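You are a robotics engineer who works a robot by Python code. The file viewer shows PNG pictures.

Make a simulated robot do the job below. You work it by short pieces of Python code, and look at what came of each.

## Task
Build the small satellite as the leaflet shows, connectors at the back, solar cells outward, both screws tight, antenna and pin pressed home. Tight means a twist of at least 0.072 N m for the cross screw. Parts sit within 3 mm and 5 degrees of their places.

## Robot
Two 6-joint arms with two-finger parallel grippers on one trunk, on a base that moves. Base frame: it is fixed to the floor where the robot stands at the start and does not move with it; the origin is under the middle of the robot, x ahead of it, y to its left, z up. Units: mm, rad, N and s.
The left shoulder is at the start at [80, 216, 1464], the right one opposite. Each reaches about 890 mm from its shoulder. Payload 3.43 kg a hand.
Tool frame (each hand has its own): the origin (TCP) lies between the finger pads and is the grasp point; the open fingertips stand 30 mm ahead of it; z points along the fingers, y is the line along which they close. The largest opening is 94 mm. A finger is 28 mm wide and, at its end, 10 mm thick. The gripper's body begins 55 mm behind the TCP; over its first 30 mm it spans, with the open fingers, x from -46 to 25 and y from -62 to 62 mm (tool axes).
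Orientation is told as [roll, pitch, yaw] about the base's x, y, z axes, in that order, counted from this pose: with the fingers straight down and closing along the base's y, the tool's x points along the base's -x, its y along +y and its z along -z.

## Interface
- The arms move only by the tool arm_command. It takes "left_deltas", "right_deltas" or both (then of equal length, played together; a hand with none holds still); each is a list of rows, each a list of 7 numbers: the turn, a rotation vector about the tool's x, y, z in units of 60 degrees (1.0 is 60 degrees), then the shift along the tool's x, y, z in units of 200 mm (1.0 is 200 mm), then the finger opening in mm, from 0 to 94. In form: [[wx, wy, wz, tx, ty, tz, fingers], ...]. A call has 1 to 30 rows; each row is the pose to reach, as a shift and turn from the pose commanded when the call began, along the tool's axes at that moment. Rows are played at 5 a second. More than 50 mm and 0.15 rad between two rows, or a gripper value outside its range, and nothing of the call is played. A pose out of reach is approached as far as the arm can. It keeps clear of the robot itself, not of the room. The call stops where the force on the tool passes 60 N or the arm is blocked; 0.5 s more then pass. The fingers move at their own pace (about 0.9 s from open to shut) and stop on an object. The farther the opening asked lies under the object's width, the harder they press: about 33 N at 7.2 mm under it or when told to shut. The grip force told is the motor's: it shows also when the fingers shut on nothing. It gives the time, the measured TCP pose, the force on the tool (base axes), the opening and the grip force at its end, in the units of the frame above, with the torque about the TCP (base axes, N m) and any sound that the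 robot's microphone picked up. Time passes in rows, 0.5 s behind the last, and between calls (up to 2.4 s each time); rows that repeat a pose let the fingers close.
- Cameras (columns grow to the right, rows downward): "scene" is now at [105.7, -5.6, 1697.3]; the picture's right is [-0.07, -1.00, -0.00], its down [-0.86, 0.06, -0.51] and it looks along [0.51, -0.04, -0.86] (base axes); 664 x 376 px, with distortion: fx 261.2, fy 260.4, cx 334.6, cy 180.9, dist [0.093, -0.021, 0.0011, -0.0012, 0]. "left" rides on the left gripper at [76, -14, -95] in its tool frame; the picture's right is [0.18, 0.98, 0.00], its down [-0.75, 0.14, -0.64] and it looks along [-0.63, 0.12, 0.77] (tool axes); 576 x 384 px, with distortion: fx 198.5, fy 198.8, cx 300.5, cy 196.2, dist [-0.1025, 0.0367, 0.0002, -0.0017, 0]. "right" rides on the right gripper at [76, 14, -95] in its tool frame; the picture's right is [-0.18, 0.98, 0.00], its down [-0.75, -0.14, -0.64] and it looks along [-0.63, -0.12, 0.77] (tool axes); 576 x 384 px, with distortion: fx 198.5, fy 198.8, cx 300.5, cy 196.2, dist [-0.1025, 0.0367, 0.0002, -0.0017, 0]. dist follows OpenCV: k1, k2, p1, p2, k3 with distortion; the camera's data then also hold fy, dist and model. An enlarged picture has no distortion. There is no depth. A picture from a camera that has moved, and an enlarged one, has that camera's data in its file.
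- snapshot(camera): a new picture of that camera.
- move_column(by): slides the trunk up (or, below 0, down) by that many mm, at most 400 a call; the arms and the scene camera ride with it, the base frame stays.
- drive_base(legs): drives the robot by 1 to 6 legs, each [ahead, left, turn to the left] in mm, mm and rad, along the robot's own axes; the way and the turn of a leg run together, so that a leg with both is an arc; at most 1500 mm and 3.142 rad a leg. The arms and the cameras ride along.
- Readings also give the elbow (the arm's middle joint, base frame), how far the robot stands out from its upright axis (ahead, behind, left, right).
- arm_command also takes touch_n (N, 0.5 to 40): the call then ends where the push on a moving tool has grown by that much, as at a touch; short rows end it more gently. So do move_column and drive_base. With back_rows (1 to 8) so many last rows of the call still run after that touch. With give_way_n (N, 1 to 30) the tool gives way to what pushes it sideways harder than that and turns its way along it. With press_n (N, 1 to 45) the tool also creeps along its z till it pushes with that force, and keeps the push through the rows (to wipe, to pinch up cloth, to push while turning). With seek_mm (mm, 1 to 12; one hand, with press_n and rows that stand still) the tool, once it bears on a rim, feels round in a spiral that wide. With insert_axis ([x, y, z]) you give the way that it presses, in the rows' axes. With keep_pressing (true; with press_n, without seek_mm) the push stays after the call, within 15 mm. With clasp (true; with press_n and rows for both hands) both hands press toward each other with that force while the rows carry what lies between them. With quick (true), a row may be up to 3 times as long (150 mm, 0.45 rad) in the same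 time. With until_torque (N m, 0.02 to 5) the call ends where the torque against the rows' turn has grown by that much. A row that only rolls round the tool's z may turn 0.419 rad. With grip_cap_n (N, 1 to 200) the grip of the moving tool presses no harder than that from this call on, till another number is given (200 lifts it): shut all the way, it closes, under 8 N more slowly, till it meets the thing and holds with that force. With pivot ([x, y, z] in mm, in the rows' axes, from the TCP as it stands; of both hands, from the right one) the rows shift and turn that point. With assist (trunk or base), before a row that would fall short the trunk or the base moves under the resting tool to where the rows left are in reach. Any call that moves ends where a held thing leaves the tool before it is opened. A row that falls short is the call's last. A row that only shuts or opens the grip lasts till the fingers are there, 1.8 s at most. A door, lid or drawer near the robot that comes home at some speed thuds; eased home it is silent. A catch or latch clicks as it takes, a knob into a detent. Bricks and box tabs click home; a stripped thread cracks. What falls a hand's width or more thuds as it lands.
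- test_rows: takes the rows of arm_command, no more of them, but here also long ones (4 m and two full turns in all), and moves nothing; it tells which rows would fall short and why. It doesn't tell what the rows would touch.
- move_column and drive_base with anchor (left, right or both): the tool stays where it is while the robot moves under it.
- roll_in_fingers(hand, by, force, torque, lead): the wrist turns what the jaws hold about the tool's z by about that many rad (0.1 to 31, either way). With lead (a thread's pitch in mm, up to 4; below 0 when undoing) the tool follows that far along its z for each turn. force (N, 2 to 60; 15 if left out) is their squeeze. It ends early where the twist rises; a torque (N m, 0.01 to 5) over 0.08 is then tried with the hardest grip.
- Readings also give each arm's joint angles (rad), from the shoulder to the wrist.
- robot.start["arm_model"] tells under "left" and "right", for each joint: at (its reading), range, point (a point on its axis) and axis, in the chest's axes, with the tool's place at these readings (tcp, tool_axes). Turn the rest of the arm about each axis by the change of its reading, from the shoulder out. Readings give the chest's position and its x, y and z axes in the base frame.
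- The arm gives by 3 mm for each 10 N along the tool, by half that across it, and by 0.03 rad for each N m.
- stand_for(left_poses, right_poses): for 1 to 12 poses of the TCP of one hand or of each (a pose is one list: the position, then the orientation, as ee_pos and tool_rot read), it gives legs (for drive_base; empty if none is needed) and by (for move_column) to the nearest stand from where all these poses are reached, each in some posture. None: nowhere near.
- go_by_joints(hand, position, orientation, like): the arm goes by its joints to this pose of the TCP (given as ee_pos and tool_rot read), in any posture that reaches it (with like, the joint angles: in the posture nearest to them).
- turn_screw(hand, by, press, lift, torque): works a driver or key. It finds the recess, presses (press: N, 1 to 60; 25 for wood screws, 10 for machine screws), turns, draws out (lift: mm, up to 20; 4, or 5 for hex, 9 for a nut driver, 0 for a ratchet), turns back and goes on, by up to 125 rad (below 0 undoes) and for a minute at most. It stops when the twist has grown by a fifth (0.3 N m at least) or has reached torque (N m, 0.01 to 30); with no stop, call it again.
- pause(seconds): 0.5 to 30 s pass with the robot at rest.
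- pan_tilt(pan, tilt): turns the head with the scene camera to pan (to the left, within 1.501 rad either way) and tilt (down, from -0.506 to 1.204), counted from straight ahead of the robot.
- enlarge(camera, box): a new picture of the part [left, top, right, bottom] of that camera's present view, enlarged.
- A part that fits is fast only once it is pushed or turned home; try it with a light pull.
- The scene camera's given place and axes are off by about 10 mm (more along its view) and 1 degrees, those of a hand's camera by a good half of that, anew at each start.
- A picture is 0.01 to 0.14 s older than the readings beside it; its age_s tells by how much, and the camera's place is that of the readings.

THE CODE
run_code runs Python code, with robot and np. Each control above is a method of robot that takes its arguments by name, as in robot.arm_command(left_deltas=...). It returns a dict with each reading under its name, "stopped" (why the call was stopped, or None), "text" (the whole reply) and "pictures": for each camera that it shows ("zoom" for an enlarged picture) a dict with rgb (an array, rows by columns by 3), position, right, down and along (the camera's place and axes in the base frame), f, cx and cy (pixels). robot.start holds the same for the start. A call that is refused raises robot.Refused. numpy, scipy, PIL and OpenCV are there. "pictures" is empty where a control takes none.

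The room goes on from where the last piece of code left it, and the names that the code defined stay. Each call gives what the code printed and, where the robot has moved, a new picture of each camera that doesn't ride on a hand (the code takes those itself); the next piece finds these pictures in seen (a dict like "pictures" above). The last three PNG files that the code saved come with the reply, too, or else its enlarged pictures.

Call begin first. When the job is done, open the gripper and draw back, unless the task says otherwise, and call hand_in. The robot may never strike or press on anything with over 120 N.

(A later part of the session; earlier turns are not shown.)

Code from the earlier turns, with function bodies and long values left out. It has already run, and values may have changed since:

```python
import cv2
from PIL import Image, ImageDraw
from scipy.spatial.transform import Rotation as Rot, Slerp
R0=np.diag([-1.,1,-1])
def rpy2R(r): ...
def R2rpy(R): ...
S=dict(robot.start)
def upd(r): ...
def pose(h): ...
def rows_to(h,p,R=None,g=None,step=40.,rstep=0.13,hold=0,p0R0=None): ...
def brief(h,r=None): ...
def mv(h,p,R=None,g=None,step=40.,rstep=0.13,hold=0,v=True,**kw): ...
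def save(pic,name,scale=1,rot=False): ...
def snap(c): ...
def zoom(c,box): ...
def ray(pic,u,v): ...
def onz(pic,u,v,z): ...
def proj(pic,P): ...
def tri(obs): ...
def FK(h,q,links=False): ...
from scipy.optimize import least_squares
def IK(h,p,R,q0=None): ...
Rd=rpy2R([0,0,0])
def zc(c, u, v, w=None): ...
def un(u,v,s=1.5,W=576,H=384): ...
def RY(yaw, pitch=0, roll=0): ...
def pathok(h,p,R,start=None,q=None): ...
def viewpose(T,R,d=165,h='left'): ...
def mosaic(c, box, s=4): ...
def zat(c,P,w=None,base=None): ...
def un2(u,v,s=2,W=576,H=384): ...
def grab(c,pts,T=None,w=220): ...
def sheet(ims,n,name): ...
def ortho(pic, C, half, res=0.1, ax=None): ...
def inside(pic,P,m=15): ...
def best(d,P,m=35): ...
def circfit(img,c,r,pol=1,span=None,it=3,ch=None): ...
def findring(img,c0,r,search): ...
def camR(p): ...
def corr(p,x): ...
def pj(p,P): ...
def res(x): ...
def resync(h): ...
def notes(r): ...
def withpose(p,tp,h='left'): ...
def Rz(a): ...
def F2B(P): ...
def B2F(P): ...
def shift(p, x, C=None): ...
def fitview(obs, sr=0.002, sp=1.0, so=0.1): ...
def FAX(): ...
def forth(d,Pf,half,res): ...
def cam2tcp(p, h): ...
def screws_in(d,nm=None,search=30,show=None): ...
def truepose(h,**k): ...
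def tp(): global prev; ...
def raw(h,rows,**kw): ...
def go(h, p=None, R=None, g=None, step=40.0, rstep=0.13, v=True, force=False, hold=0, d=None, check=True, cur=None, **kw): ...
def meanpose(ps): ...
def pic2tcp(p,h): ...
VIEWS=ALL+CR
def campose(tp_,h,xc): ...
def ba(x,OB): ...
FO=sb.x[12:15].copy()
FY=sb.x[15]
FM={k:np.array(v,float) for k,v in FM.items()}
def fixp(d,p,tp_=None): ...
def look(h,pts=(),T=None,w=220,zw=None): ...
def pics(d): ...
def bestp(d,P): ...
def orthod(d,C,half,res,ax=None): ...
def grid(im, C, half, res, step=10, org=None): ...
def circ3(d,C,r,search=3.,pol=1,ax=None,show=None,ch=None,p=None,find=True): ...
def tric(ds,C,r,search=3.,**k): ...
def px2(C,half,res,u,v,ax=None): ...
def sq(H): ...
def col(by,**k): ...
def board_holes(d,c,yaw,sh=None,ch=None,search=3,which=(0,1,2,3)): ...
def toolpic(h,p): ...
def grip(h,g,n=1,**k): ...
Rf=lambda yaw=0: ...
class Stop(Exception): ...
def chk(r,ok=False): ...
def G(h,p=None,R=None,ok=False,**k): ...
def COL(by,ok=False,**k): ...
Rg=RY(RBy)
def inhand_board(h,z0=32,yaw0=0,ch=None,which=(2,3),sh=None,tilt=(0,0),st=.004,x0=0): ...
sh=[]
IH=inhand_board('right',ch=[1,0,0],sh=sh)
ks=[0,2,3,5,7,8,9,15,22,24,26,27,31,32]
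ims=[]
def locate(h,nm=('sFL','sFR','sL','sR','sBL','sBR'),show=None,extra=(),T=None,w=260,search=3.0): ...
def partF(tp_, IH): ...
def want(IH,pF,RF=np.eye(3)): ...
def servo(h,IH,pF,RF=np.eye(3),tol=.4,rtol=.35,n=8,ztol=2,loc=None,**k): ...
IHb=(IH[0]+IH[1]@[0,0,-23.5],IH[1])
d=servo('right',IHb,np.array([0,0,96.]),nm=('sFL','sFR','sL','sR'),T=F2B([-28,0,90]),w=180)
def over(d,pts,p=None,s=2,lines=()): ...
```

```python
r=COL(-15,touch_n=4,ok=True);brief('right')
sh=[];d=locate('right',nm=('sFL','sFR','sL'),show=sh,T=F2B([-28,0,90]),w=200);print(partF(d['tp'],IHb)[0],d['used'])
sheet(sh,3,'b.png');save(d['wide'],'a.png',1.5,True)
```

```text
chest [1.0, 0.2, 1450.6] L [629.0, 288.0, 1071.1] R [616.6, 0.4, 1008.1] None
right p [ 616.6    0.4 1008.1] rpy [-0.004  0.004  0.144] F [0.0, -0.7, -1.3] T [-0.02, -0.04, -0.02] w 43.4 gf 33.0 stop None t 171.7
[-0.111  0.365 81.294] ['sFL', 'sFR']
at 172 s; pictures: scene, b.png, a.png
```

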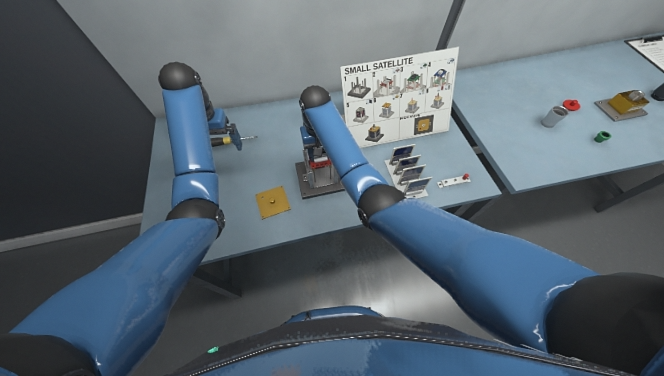

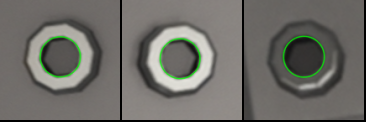

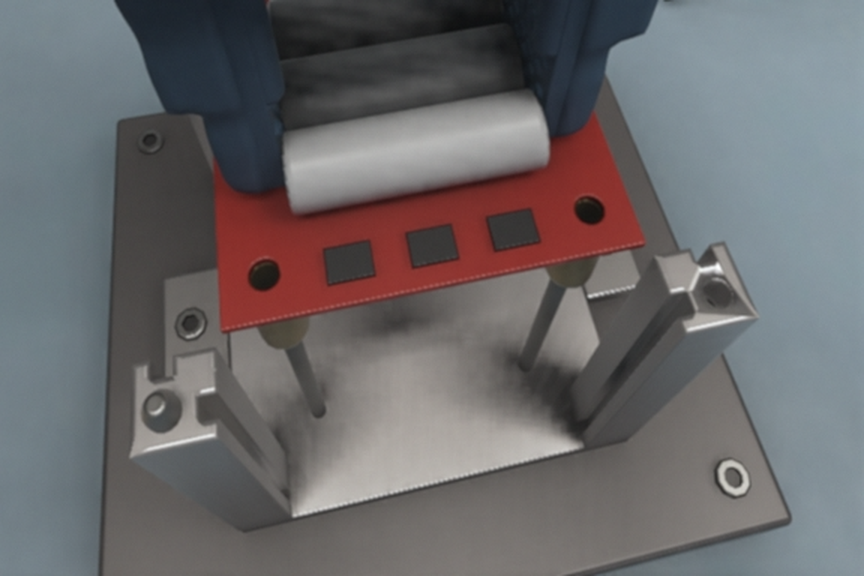

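```python
r=COL(-60,touch_n=6,ok=True);brief('right')
if not r['stopped']:
    r=COL(-24,touch_n=5,ok=True);brief('right')
d=locate('right',nm=('sFL','sFR'),T=F2B([-28,0,50]),w=260);print(partF(d['tp'],IHb)[0],d['used'],B2F(pose('right')[0]))
save(d['wide'],'a.png',1.5,True)
```

```text
chest [1.0, -0.3, 1389.6] L [627.9, 288.4, 1012.2] R [616.6, -0.5, 949.5] None
right p [616.6  -0.5 949.5] rpy [-0.004  0.002  0.144] F [0.8, -0.4, -0.5] T [-0.02, -0.01, 0.01] w 43.4 gf 33.3 stop None t 176.1
  !! stopped: the force on the tool changed by as much as was asked; the commanded pose is now the measured one
chest [1.4, 0.1, 1372.9] L [628.4, 287.9, 997.0] R [616.7, -0.1, 934.0] the force on the tool changed by as much as was asked; the commanded pose is now the measured one
right p [616.7  -0.1 934. ] rpy [-0.004  0.004  0.144] F [0.2, 0.0, -1.2] T [-0.01, 0.0, -0.02] w 43.4 gf 33.1 stop the force on the tool changed by as much as was asked; the commanded pose is now the measured one t 177.9
[ 0.599 -0.067  6.329] ['sFL', 'sFR'] [-0.2    0.202 61.704]
at 178 s; pictures: scene, a.png
```

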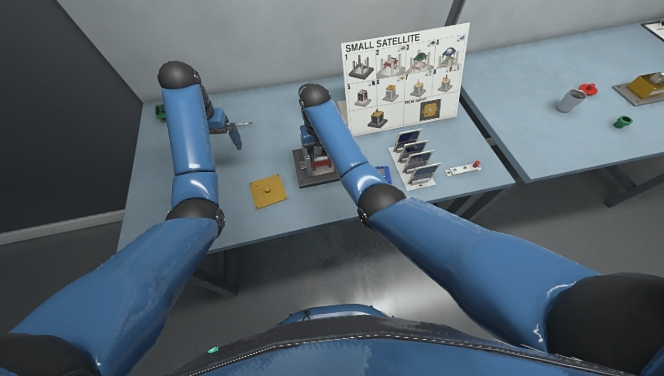

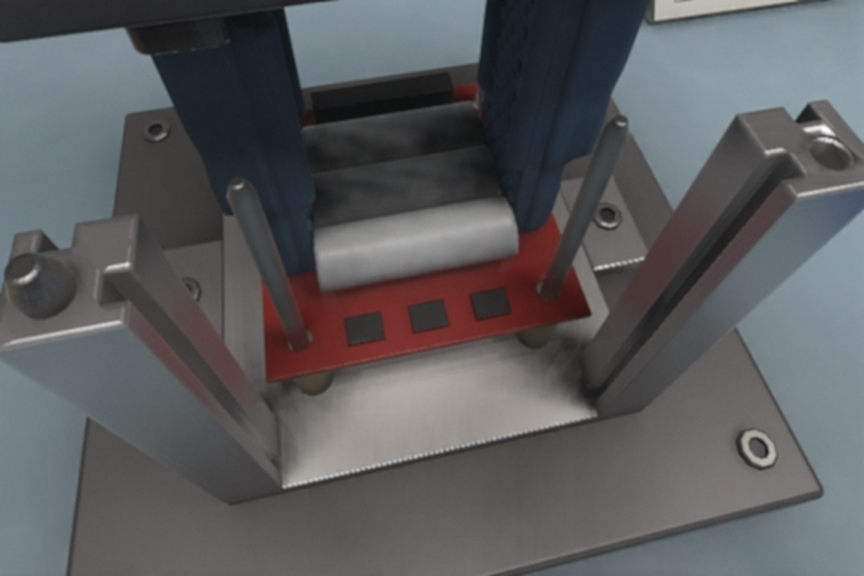

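```python
def press(h,n,rows=5,**k):
    r=raw(h,[[0]*6]*rows,press_n=n,**k);brief(h);return r
for n in (6,14):
    r=press('right',n,8)
    d=locate('right',nm=('sFL','sFR'),T=F2B([-28,0,30]),w=200);print(partF(d['tp'],IHb)[0],d['used'],B2F(pose('right')[0]))
IH2=inhand_board('right',ch=[1,0,0])
save(d['wide'],'a.png',1.5,True)
```

```text
right p [616.4  -0.2 933.7] rpy [0.001 0.002 0.144] F [-0.1, -0.9, 6.1] T [0.13, 0.06, 0.04] w 43.4 gf 32.9 stop None t 179.8
[0.327 0.22  6.078] ['sFL', 'sFR'] [-0.511  0.146 61.404]
right p [616.4  -0.3 933.6] rpy [0.006 0.    0.144] F [-0.5, -2.7, 13.1] T [0.23, 0.06, 0.07] w 43.4 gf 33.1 stop None t 181.6
[0.39  0.167 5.985] ['sFL', 'sFR'] [-0.525  0.047 61.304]
in hand [-1.233 -0.057 32.026] [ 0.     0.    -0.209] 0.0
at 182 s; pictures: scene, a.png
```

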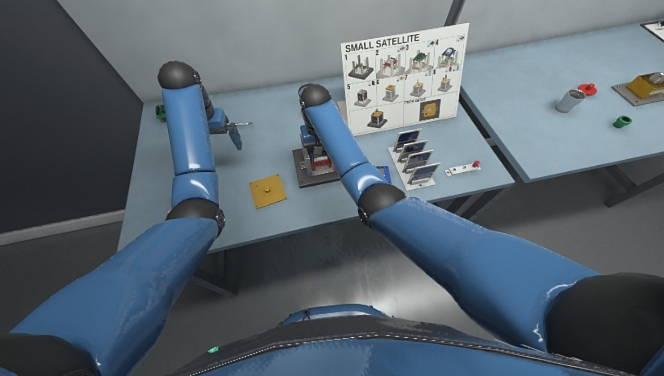

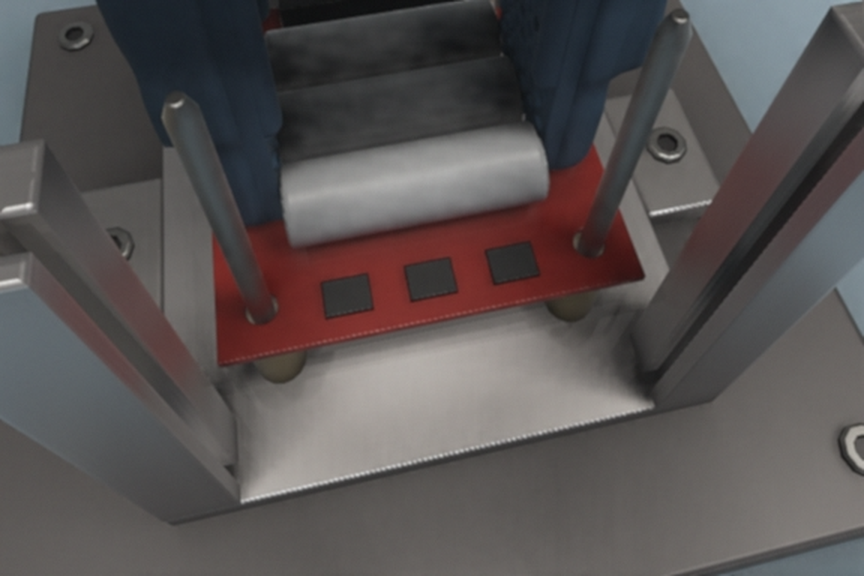

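```python
G('right',d=[0,0,0.5],v=False)
grip('right',54,2)
COL(90)
G('right',[*FO[:2],1050],Rf())
R=RY(np.degrees(FY),-35);p=viewpose(F2B([0,0,20]),R,150,'right');print(p)
G('right',p,R)
d=locate('right',nm=('sFL','sFR','sL','sR'),T=F2B([0,0,30]),w=170,extra=[F2B([-28,0,10])]);print(d['used'],d['err'])
save(d['wide'],'a.png',2,True)
a=(np.array([0,0,1.]),FAX()[1]);C=F2B([-32,0,15])
Image.fromarray(grid(orthod(d,C,(25,50),.1,a),C,(25,50),.1,5)).save('b.png')
```

```text
right p [617.1  -0.4 933.8] rpy [0.004 0.001 0.146] F [0.3, -0.3, 0.4] T [-0.01, 0.01, 0.04] w 53.9 gf 0.1 stop None t 183.6
chest [1.3, -0.5, 1462.5] L [627.5, 288.9, 1085.3] R [616.4, -0.1, 1022.1] None
right p [ 616.6   -1.6 1052.7] rpy [0.004 0.001 0.146] F [0.4, 0.0, -0.1] T [-0.03, 0.0, 0.01] w 53.9 gf 0.1 stop None t 185.9
[ 518.375  -11.493 1005.992]
right p [ 519.9  -10.6 1007. ] rpy [-0.003 -0.611  0.144] F [1.1, -0.2, -0.2] T [0.01, 0.01, 0.02] w 53.9 gf 0.1 stop None t 187.4
['sFL', 'sFR'] 0.03
at 187 s; pictures: scene, a.png, b.png
```

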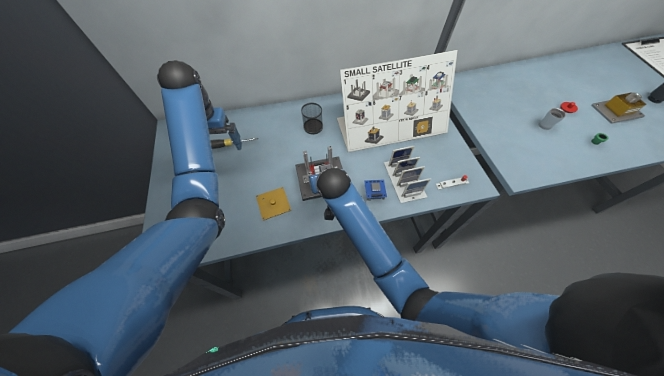

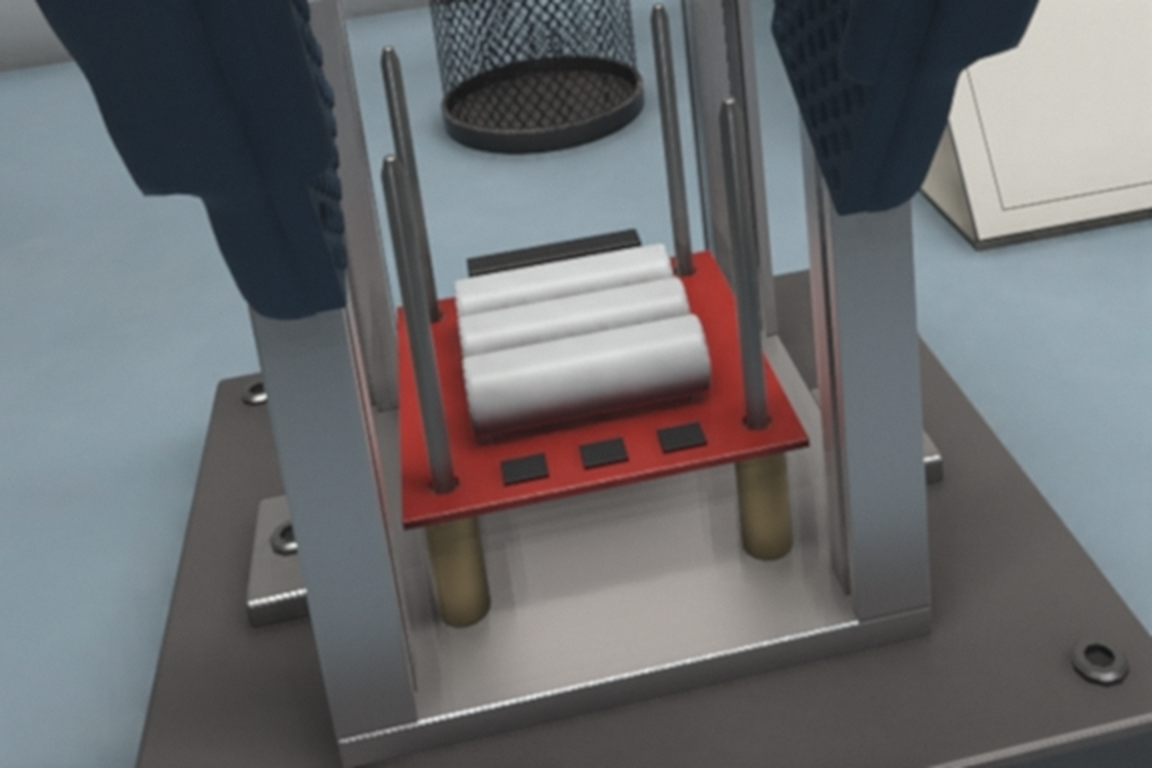

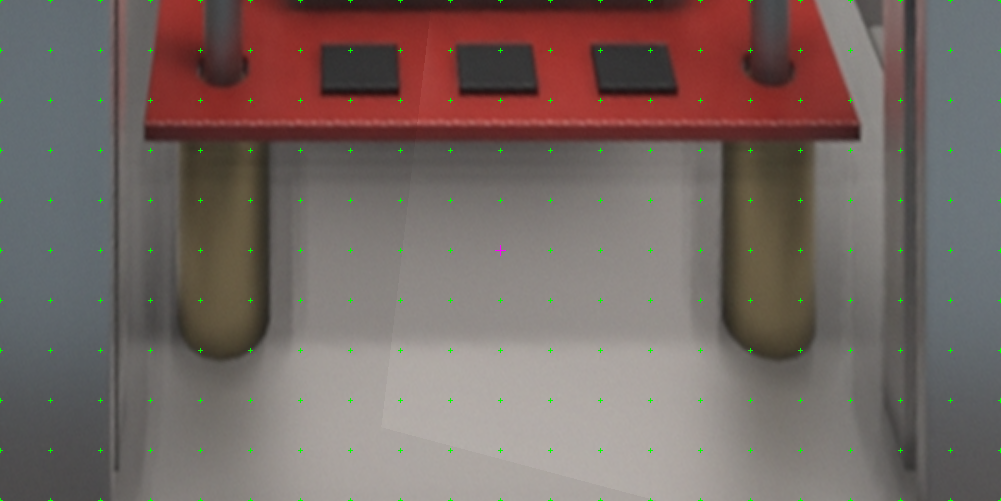

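```python
G('right',[520,-150,1030],RY(0,-15))
G('right',[500,-300,1025],Rd)
G('right',[400,-520,1010],Rd)
ims=[]
for yaw in (60,115):
    G('right',[400,-520,1010],RY(yaw))
    d=look('right');ims.append(d)
save(ims[0]['base'],'a.png',1.6,True);save(ims[1]['base'],'b.png',1.6,True)
VB=ims
```

```text
right p [ 519.6 -150.1 1029.5] rpy [-0.001 -0.262  0.   ] F [-0.4, 0.8, 0.5] T [0.01, 0.0, 0.01] w 53.9 gf 0.0 stop None t 188.7
Traceback (most recent call last):
  File "code43", line 3, in <module>
    G('right',[500,-300,1025],Rd)
    ~^^^^^^^^^^^^^^^^^^^^^^^^^^^^
  File "code33", line 7, in G
    def G(h,p=None,R=None,ok=False,**k): return chk(_go(h,p,R,**k),ok)
                                                    ~~~^^^^^^^^^^^
  File "code22", line 11, in go
    if e>2 and not force: raise RuntimeError(f'path not ok {e} {q}')
                          ^^^^^^^^^^^^^^^^^^^^^^^^^^^^^^^^^^^^^^^^^^
RuntimeError: path not ok 6.3 [ 0.199  0.25   0.     1.771 -0.    -2.007 -0.198]
at 189 s; pictures: scene
```

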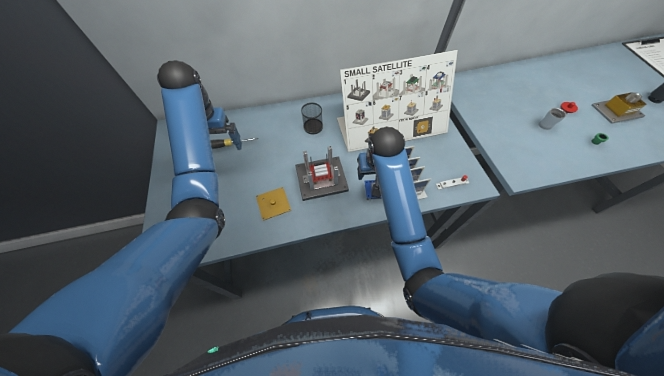

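```python
G('right',[540,-300,1025],Rd)
G('right',[500,-460,1020],Rd)
G('right',[400,-560,1010],Rd)
ims=[]
for yaw in (60,115):
    G('right',[400,-560,1010],RY(yaw))
    d=look('right');ims.append(d)
save(ims[0]['base'],'a.png',1.6,True);save(ims[1]['base'],'b.png',1.6,True)
VB=ims
```

```text
right p [ 539.  -301.5 1026.2] rpy [ 0.001 -0.003  0.001] F [0.1, 0.3, 0.3] T [0.0, 0.02, 0.01] w 53.9 gf 0.2 stop None t 190.2
right p [ 500.5 -457.1 1016.7] rpy [ 0.001 -0.003  0.001] F [0.8, 0.6, -0.2] T [0.01, 0.0, 0.0] w 53.9 gf 0.1 stop None t 191.7
right p [ 396.1 -558.7 1013.2] rpy [0.002 0.004 0.002] F [0.2, -0.7, 0.5] T [0.0, 0.0, 0.0] w 53.9 gf 0.1 stop None t 193.2
right p [ 401.6 -561.6 1008.3] rpy [-0.003  0.     1.041] F [0.3, -0.4, -0.2] T [-0.02, 0.02, 0.01] w 53.9 gf 0.1 stop None t 195.4
right p [ 401.1 -561.6 1009.2] rpy [0.001 0.    2.011] F [0.4, -0.2, -0.9] T [-0.02, -0.01, -0.02] w 53.9 gf 0.2 stop None t 197.4
at 197 s; pictures: scene, a.png, b.png
```

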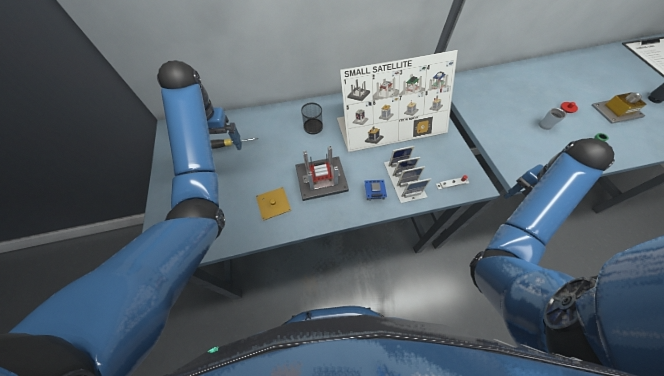

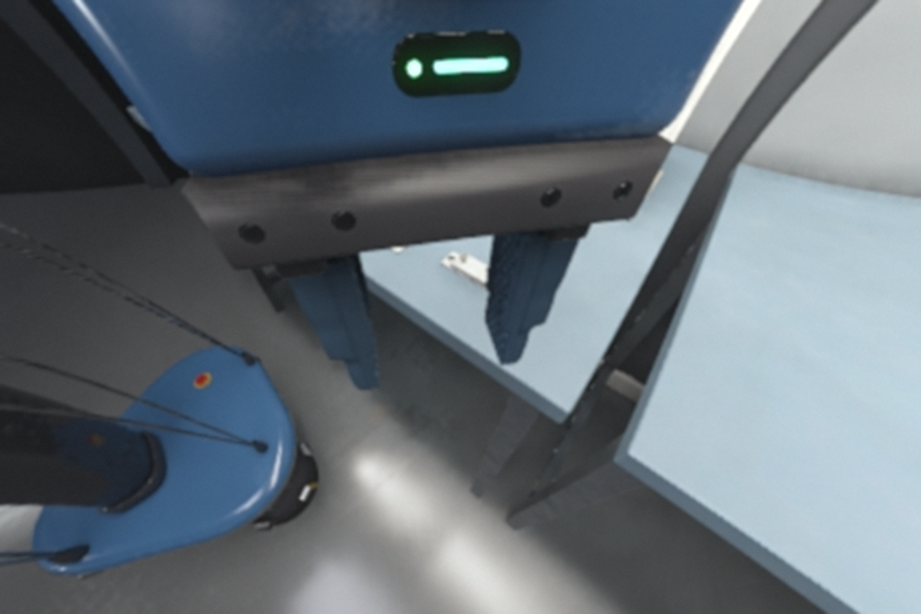

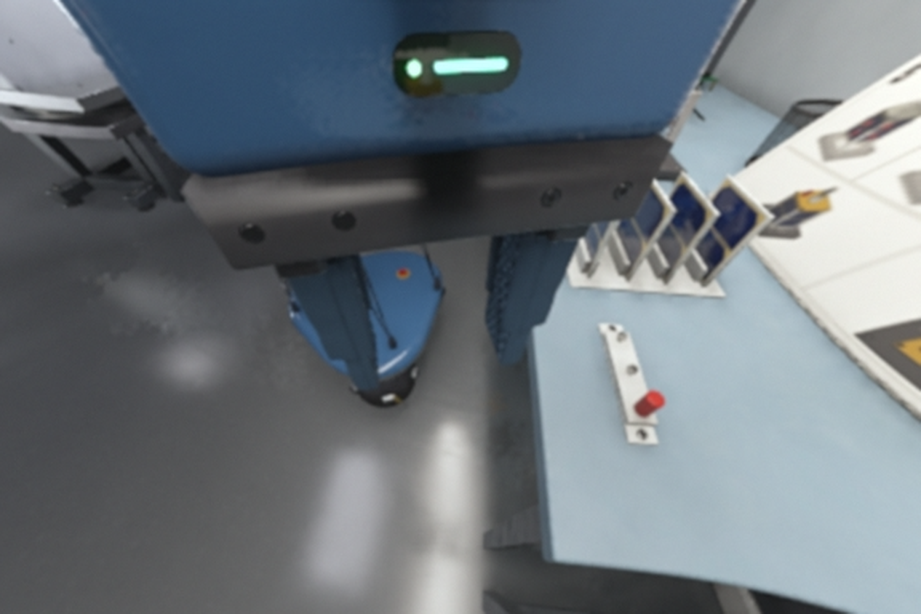

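```python
sc=snap('scene')
z=zoom('scene',[140,230,420,340]);save(z,'a.png',1.8)
z['rgb']=np.clip((z['rgb']/255.)**.6*300,0,255).astype(np.uint8);save(z,'a.png',1.8)
for n,p,zz in [('foot tip L',(241,295),0),('foot L',(200,270),0),('edge',(200,264),850),('edge',(345,229),850),('edge R',(498,196),850),('foot R',(416,249),0),('base front',(340,307),250),('base L',(288,321),250),('green',(181,127),875),('drv',(207,146),865),('drv tip',(258,139),860),('ant',(194,174),855)]: print(n,onz(sc,*p,zz).round())
a,b=[fixp(d,d['base']) for d in VB]
print('wire foot R',tri([(a,*un(260,446,1.6)),(b,*un(393,343,1.6))]))
print('wire foot L',tri([(a,*un(250,358,1.6)),(b,*un(439,289,1.6))]))
print('button',tri([(a,*un(202,381,1.6)),(b,*un(403,273,1.6))]))
print('wheel',tri([(a,*un(309,490,1.6)),(b,*un(390,398,1.6))]))
for uv in [(0,357),(0,410),(60,385)]:
    o,w=ray(a,*un(*uv,1.6));print([ (o+w*(y-o[1])/w[1]).round() for y in (-150,-100,-50,0)])
```

```text
foot tip L [380. 525.   0.]
foot L [545. 788.   0.]
edge [343. 394. 850.]
edge [419. -64. 850.]
edge R [ 508. -616.  850.]
foot R [ 569. -567.    0.]
base front [245. -43. 250.]
base L [206. 210. 250.]
green [897. 559. 875.]
drv [800. 448. 865.]
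drv tip [829. 256. 860.]
ant [677. 477. 855.]
wire foot R (array([ 137.555, -126.954,  218.62 ]), [0.55, 0.55])
wire foot L (array([216.431, 193.713, 171.262]), [7.54, 7.54])
button (array([ 69.52 , 187.363, 218.831]), [2.86, 2.86])
wheel (array([ 191.634, -312.437,  223.272]), [1.2, 1.2])
[array([  86., -150.,  796.]), array([  57., -100.,  763.]), array([ 29., -50., 730.]), array([  1.,   0., 697.])]
[array([  32., -150.,  727.]), array([  -2., -100.,  687.]), array([-36., -50., 646.]), array([-70.,   0., 606.])]
[array([  79., -150.,  725.]), array([  50., -100.,  684.]), array([ 21., -50., 643.]), array([ -8.,   0., 602.])]
at 197 s; pictures: a.png
```

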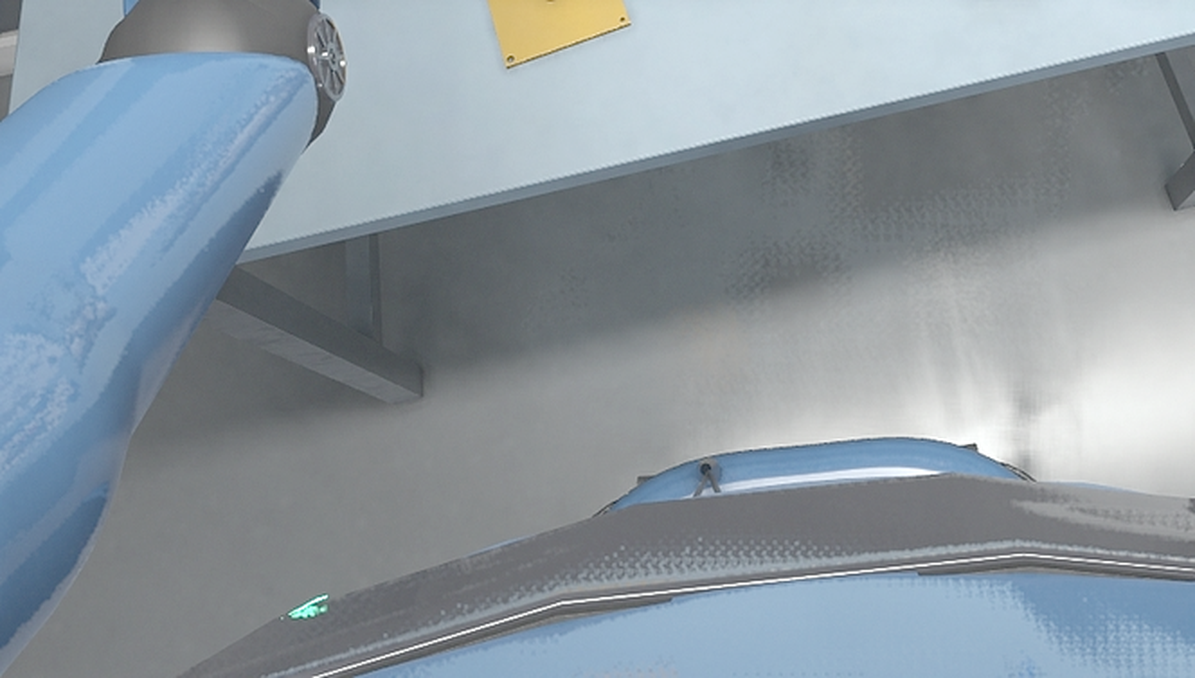

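```python
G('right',[400,-560,1010],Rd)
G('right',[280,-690,1040],RY(-30))
G('right',[90,-730,1045],RY(-60))
G('left',[610,330,1060],Rd,g=60)
def drive(legs,**k):
    r=upd(robot.drive_base(legs=legs,**k));notes(r);print(S['robot x, y, heading'],S['chest position'],S['chest axes'][0],S['stands out'],r['stopped']);brief('left');brief('right');return chk(r)
print(S['stands out'])
drive([[0,130,0],[225,0,0]])
d=look('left');save(d['base'],'a.png',1.6,True)
```

```text
right p [ 402.1 -557.5 1011.4] rpy [-0.001  0.004 -0.004] F [-0.5, 0.0, -0.4] T [0.0, 0.02, 0.03] w 53.9 gf 0.1 stop None t 200.9
right p [ 277.8 -691.6 1038.2] rpy [ 0.004 -0.003 -0.522] F [0.9, 0.2, 0.1] T [0.0, 0.01, 0.0] w 53.9 gf 0.1 stop None t 202.4
right p [  91.2 -732.  1047.9] rpy [-0.005  0.006 -1.046] F [0.3, 0.0, -1.1] T [0.02, 0.0, -0.01] w 53.9 gf 0.1 stop None t 204.0
left p [ 609.   328.7 1060.6] rpy [-0.003 -0.002 -0.003] F [0.3, -0.1, 0.2] T [0.03, 0.03, -0.01] w 59.9 gf 0.1 stop None t 205.3
[655.0, 332.0, 377.0, 779.0]
[220.5, 124.2, 0.004] [218.4, 127.7, 1463.4] [1.0, 0.0048, 0.0011] [654.0, 400.0, 377.0, 779.0] None
left p [ 827.4  460.2 1059. ] rpy [-0.003 -0.004  0.001] F [-0.6, -0.1, 0.7] T [-0.01, 0.0, -0.01] w 59.9 gf 0.1 stop None t 208.9
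right p [ 313.5 -603.5 1047.8] rpy [-0.004  0.    -1.04 ] F [-0.7, -0.2, -0.2] T [-0.01, -0.04, 0.02] w 53.9 gf 0.0 stop None t 208.9
at 209 s; pictures: scene, a.png
```

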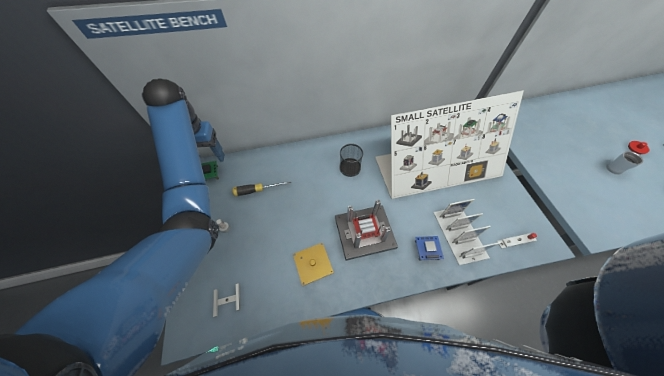

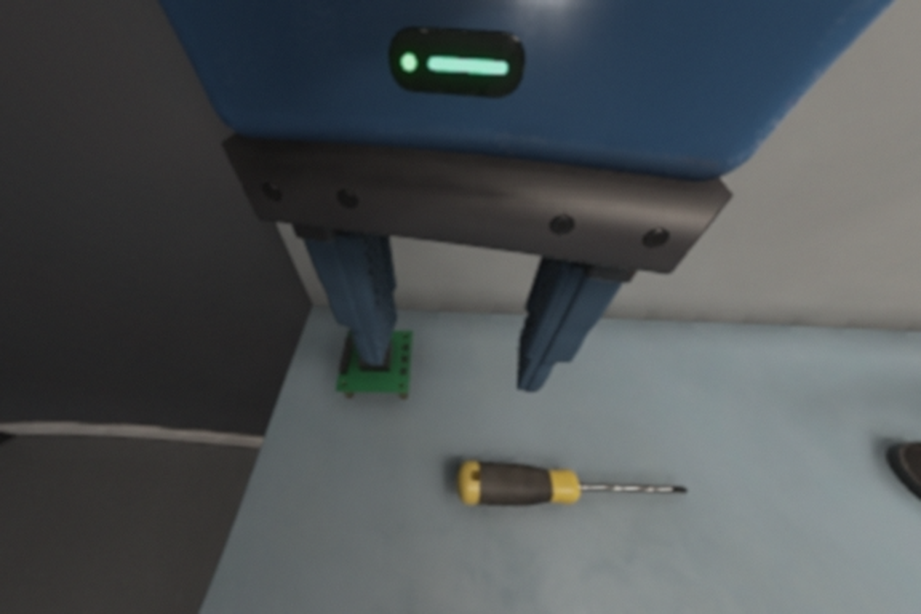

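```python
b=fixp(d,d['base'])
for n,uv,zz in [('wall',(420,313),850),('wall',(800,325),850),('corner',(313,305),850),('green',(376,362),875),('drv end',(459,484),864),('tip',(686,490),853)]: print(n,onz(b,*un(*uv,1.6),zz).round())
GB=onz(b,*un(376,362,1.6),875.6);DR=np.array([815,350,862.])
VD=[look('left',[[805,420,864],[825,290,858]],DR,260,120)]
G('left',[780,400,1020],RY(0,-10));VD.append(look('left',[[805,420,864],[825,290,858]],DR,300,130))
G('left',[800,400,1020],RY(-70));VD.append(look('left',[[805,420,864],[825,290,858]],DR,300,130))
sheet([grid(orthod(x,DR,(40,130),.2),DR,(40,130),.2) for x in VD],1,'a.png')
VG=[]
for yaw in (20,90):
    R=RY(yaw);p=viewpose(GB,R,135)+[-25,0,0];print(p,pathok('left',p,R))
    G('left',p,R);VG.append(look('left',[GB],GB,220,120))
sheet([grid(orthod(x,GB,60,.2),GB,60,.2) for x in VG],2,'b.png')
```

```text
wall [979. 515. 850.]
wall [1054.   31.  850.]
corner [964. 651. 850.]
green [891. 540. 875.]
drv end [800. 441. 864.]
tip [830. 241. 853.]
left p [ 782.7  397.  1023.4] rpy [ 0.005 -0.171  0.001] F [-0.4, -1.0, -0.6] T [-0.02, -0.03, 0.02] w 59.9 gf 0.0 stop None t 209.9
left p [ 797.7  401.6 1017.1] rpy [-0.002 -0.005 -1.223] F [-0.3, -0.1, 0.1] T [0.03, 0.01, -0.01] w 59.9 gf 0.1 stop None t 212.2
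[ 851.9    531.525 1010.6  ] (0, array([ 0.323,  0.705,  0.   ,  0.997,  0.   , -1.702,  0.022]))
left p [ 850.7  532.5 1010.2] rpy [ 0.002 -0.005  0.35 ] F [0.0, -0.8, 0.9] T [-0.02, 0.01, -0.03] w 59.9 gf 0.1 stop None t 215.3
[ 868.909  523.817 1010.6  ] (0, array([ 0.301,  0.762,  0.   ,  0.893, -0.   , -1.654,  1.265]))
left p [ 870.4  524.6 1012.5] rpy [0.006 0.003 1.574] F [0.0, -0.2, 0.0] T [0.01, -0.01, -0.01] w 59.9 gf 0.0 stop None t 217.6
at 218 s; pictures: scene, a.png, b.png
```

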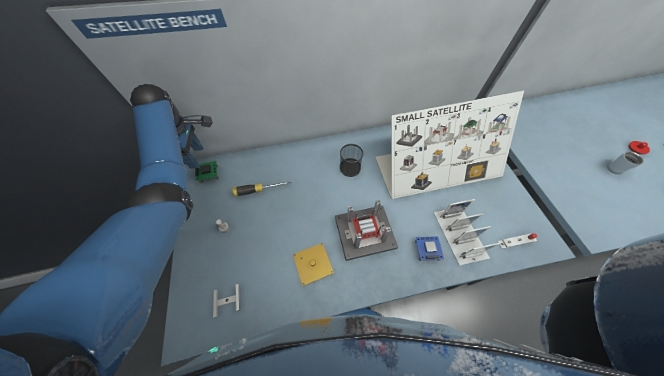

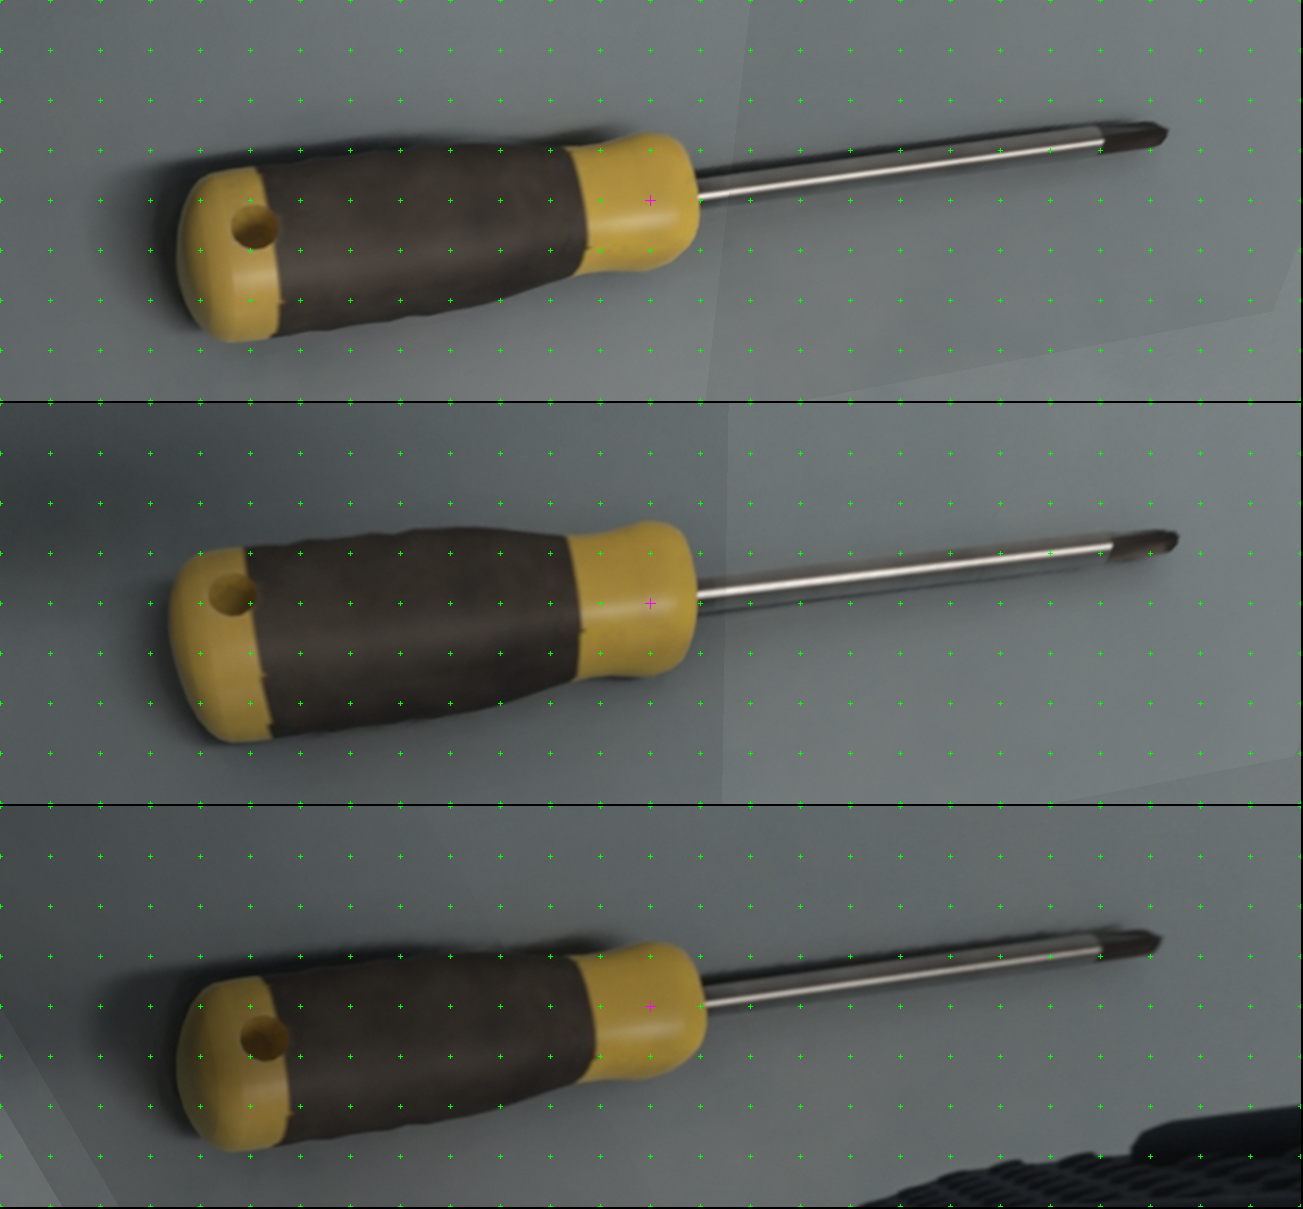

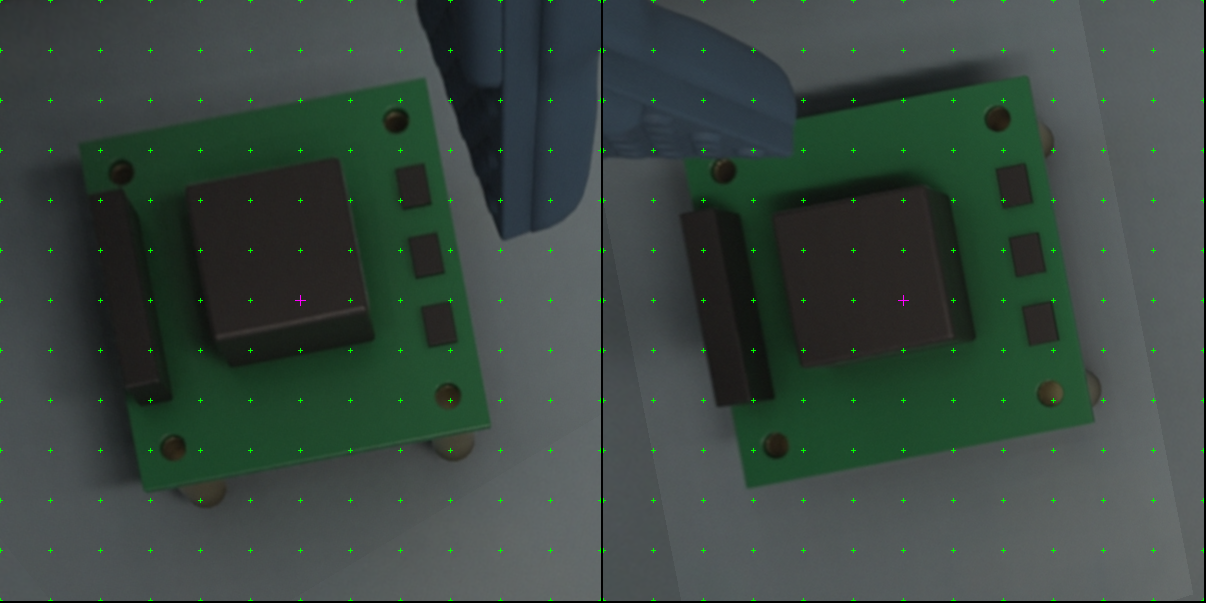

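```python
H=[]
for uv in [(173,447),(121,172),(448,395),(396,120)]:
    P,e,r=tric(VG,px2(GB,60,.2,*uv),2.6,ch=[0,2,0]);print(P,e,r);H.append(P)
print(sq(H));GBc,GBy=sq(H)[:2];GBc[2]=875.6
Rg=RY(GBy)
print(pathok('left',[*GBc[:2],1040],Rg))
G('left',[870,530,1040],Rg,g=44)
G('left',[*GBc[:2],1040],Rg,touch_n=5)
COL(-90,touch_n=5)
d=look('left',[GBc],GBc,220,130)
H=board_holes(d,GBc,GBy,None,[0,2,0],which=(2,3));print(H,np.mean(H,0)+Rz(np.radians(GBy))@[28,0,0])
print(pathok('left',[*GBc[:2],905],Rg))
save(d['base'],'a.png',1.6,True)
```

```text
[861.763 565.584 874.884] [0.12, 0.12] [2.63 2.58]
[916.538 575.581 875.707] [0.2, 0.2] [2.43 2.48]
[872.196 510.449 874.712] [0.11, 0.11] [2.63 2.78]
[927.21  520.903 875.317] [0.2, 0.2] [2.56 2.6 ]
(array([894.427, 543.129, 875.155]), np.float64(100.71568852875149), np.float64(55.91199150407308), np.float64(55.84372618666418))
(0, array([ 0.318,  0.905,  0.   ,  0.71 ,  0.   , -1.615,  1.435]))
left p [ 869.7  529.7 1040. ] rpy [-0.004  0.004  1.761] F [-1.0, 0.1, -0.6] T [0.0, 0.04, -0.01] w 44.2 gf 0.1 stop None t 218.3
left p [ 894.2  544.2 1041.1] rpy [-0.002 -0.002  1.752] F [0.2, 0.6, 0.1] T [0.02, -0.03, 0.02] w 44.2 gf 0.1 stop None t 219.9
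chest [220.4, 128.6, 1373.6] L [892.8, 543.6, 950.5] R [315.7, -602.5, 957.5] None
[array([871.396, 510.235, 875.6  ]), array([926.296, 520.714, 875.6  ])] [893.64  542.986 875.6  ]
(3.0, array([ 0.317,  0.939,  0.   ,  0.5  , -0.   , -1.434,  1.436]))
at 226 s; pictures: scene, a.png
```

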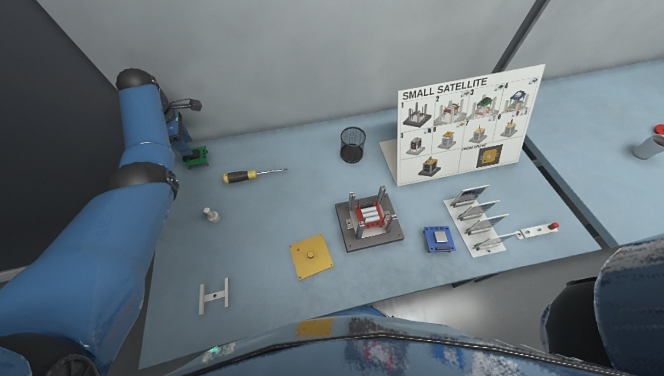

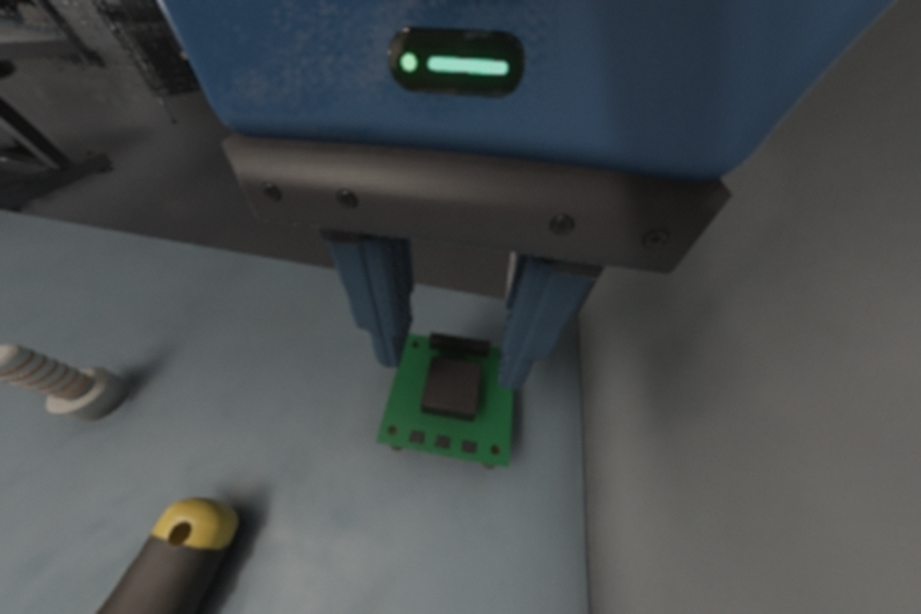

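```python
G('left',[894,543,945],Rg,v=False)
r=COL(-43,touch_n=3,ok=True);brief('left')
if r['stopped']: COL(1.5)
d=look('left',[],GBc,200);save(d['wide'],'a.png',1.4,True)
assert S['left_ee_pos'][2]<909
grip('left',0,2,grip_cap_n=30)
COL(12);upd(robot.pause(seconds=1.5));brief('left')
sh=[];IH=inhand_board('left',ch=[0,2,0],sh=sh)
d=look('left',[],GBc,200);save(d['wide'],'b.png',1.4,True)
```

```text
!! stopped: the force on the tool changed by as much as was asked; the commanded pose is now the measured one
chest [220.3, 127.7, 1330.9] L [894.6, 543.0, 905.9] R [315.6, -603.5, 916.9] the force on the tool changed by as much as was asked; the commanded pose is now the measured one
left p [894.6 543.  905.9] rpy [-0.001 -0.002  1.761] F [0.8, -0.3, 1.0] T [0.03, -0.02, -0.02] w 44.2 gf 0.0 stop the force on the tool changed by as much as was asked; the commanded pose is now the measured one t 229.9
chest [220.3, 128.3, 1335.2] L [894.2, 542.0, 907.6] R [315.3, -602.9, 919.9] None
left p [894.5 541.  907.5] rpy [-0.001 -0.002  1.761] F [0.0, -1.2, 0.5] T [0.0, -0.02, -0.03] w 28.9 gf 33.8 stop None t 231.8
chest [220.1, 128.1, 1345.6] L [895.2, 543.0, 919.1] R [314.8, -603.3, 931.4] None
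left p [894.9 543.1 919.4] rpy [-0.001 -0.002  1.761] F [0.5, 0.1, 0.0] T [0.01, 0.0, 0.02] w 28.9 gf 33.2 stop None t 234.1
in hand [-0.998  0.383 31.269] [-0.   -0.    0.04] 0.0
at 234 s; pictures: scene, a.png, b.png
```

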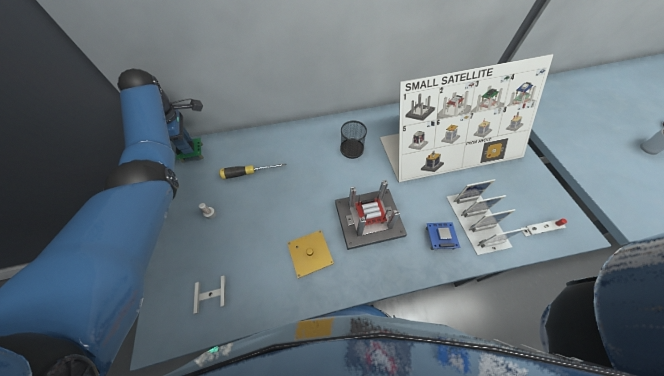

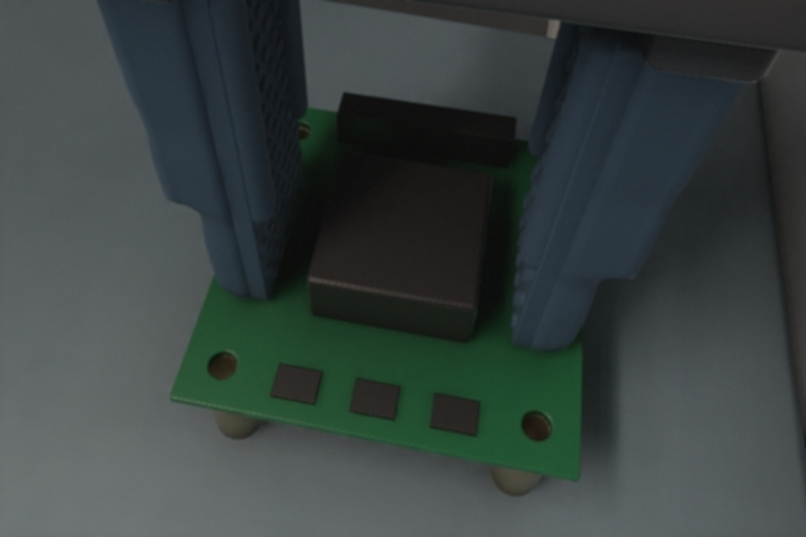

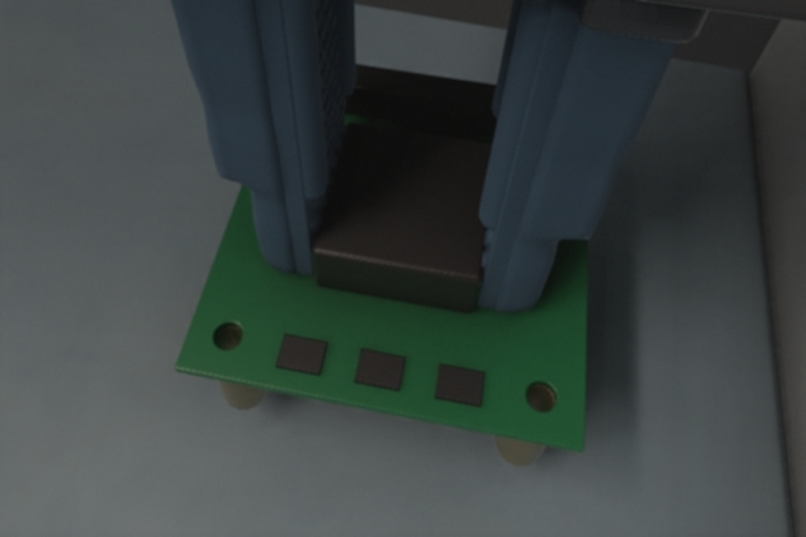

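```python
G('left',d=[-20,-10,10],v=False)
COL(60);COL(58)
G('left',[845,400,1060],RY(55),step=25,rstep=.1)
G('left',[835,300,1060],Rf(),step=25,rstep=.1)
IH=inhand_board('left',ch=[0,2,0])
x,y,th=S['robot x, y, heading'];c=S['chest position']
drive([[-c[0],0,0],[0,-c[1],0]])
G('left',[*FO[:2],1060],Rf(),step=25)
sh=[];d=locate('left',show=sh,T=F2B([-20,0,80]),search=5);print(d['used'],d['err'],d['x']*[1e3,1e3,1e3,1,1,1])
sheet(sh,6,'a.png');save(d['wide'],'b.png',1.5,True)
```

```text
chest [220.8, 127.3, 1404.2] L [874.2, 532.9, 987.4] R [315.8, -603.1, 990.5] None
chest [221.3, 127.9, 1465.8] L [874.0, 533.0, 1045.0] R [315.6, -602.1, 1048.7] None
left p [ 846.3  401.1 1060.8] rpy [-0.001  0.005  0.96 ] F [-0.1, -0.1, -0.9] T [-0.02, 0.01, -0.01] w 28.9 gf 32.8 stop None t 239.7
left p [ 834.3  298.9 1059.8] rpy [ 0.006 -0.003  0.138] F [0.3, -0.3, -0.2] T [-0.01, 0.0, 0.0] w 28.9 gf 32.9 stop None t 242.0
in hand [-1.008  0.323 31.334] [-0.    -0.     0.016] 0.0
[-8.1, -1.0, 0.005] [-4.8, 1.1, 1463.6] [1.0, 0.0043, 0.0006] [661.0, 338.0, 310.0, 776.0] None
left p [ 609.5  171.5 1060. ] rpy [ 0.001 -0.002  0.141] F [0.3, -0.3, -0.9] T [-0.02, 0.0, 0.0] w 28.9 gf 32.7 stop None t 244.9
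right p [  89.8 -731.1 1051. ] rpy [-0.006 -0.003 -1.041] F [-0.3, 0.5, 0.1] T [0.0, 0.0, 0.02] w 53.9 gf 0.1 stop None t 244.9
left p [ 616.    -3.5 1061.3] rpy [ 0.005 -0.003  0.139] F [0.2, 0.1, -0.9] T [0.01, 0.0, 0.01] w 28.9 gf 33.1 stop None t 247.3
['sFL', 'sFR', 'sBR'] 0.04 [-0.202 -0.133  1.578  0.253 -0.059 -0.901]
at 247 s; pictures: scene, a.png, b.png
```

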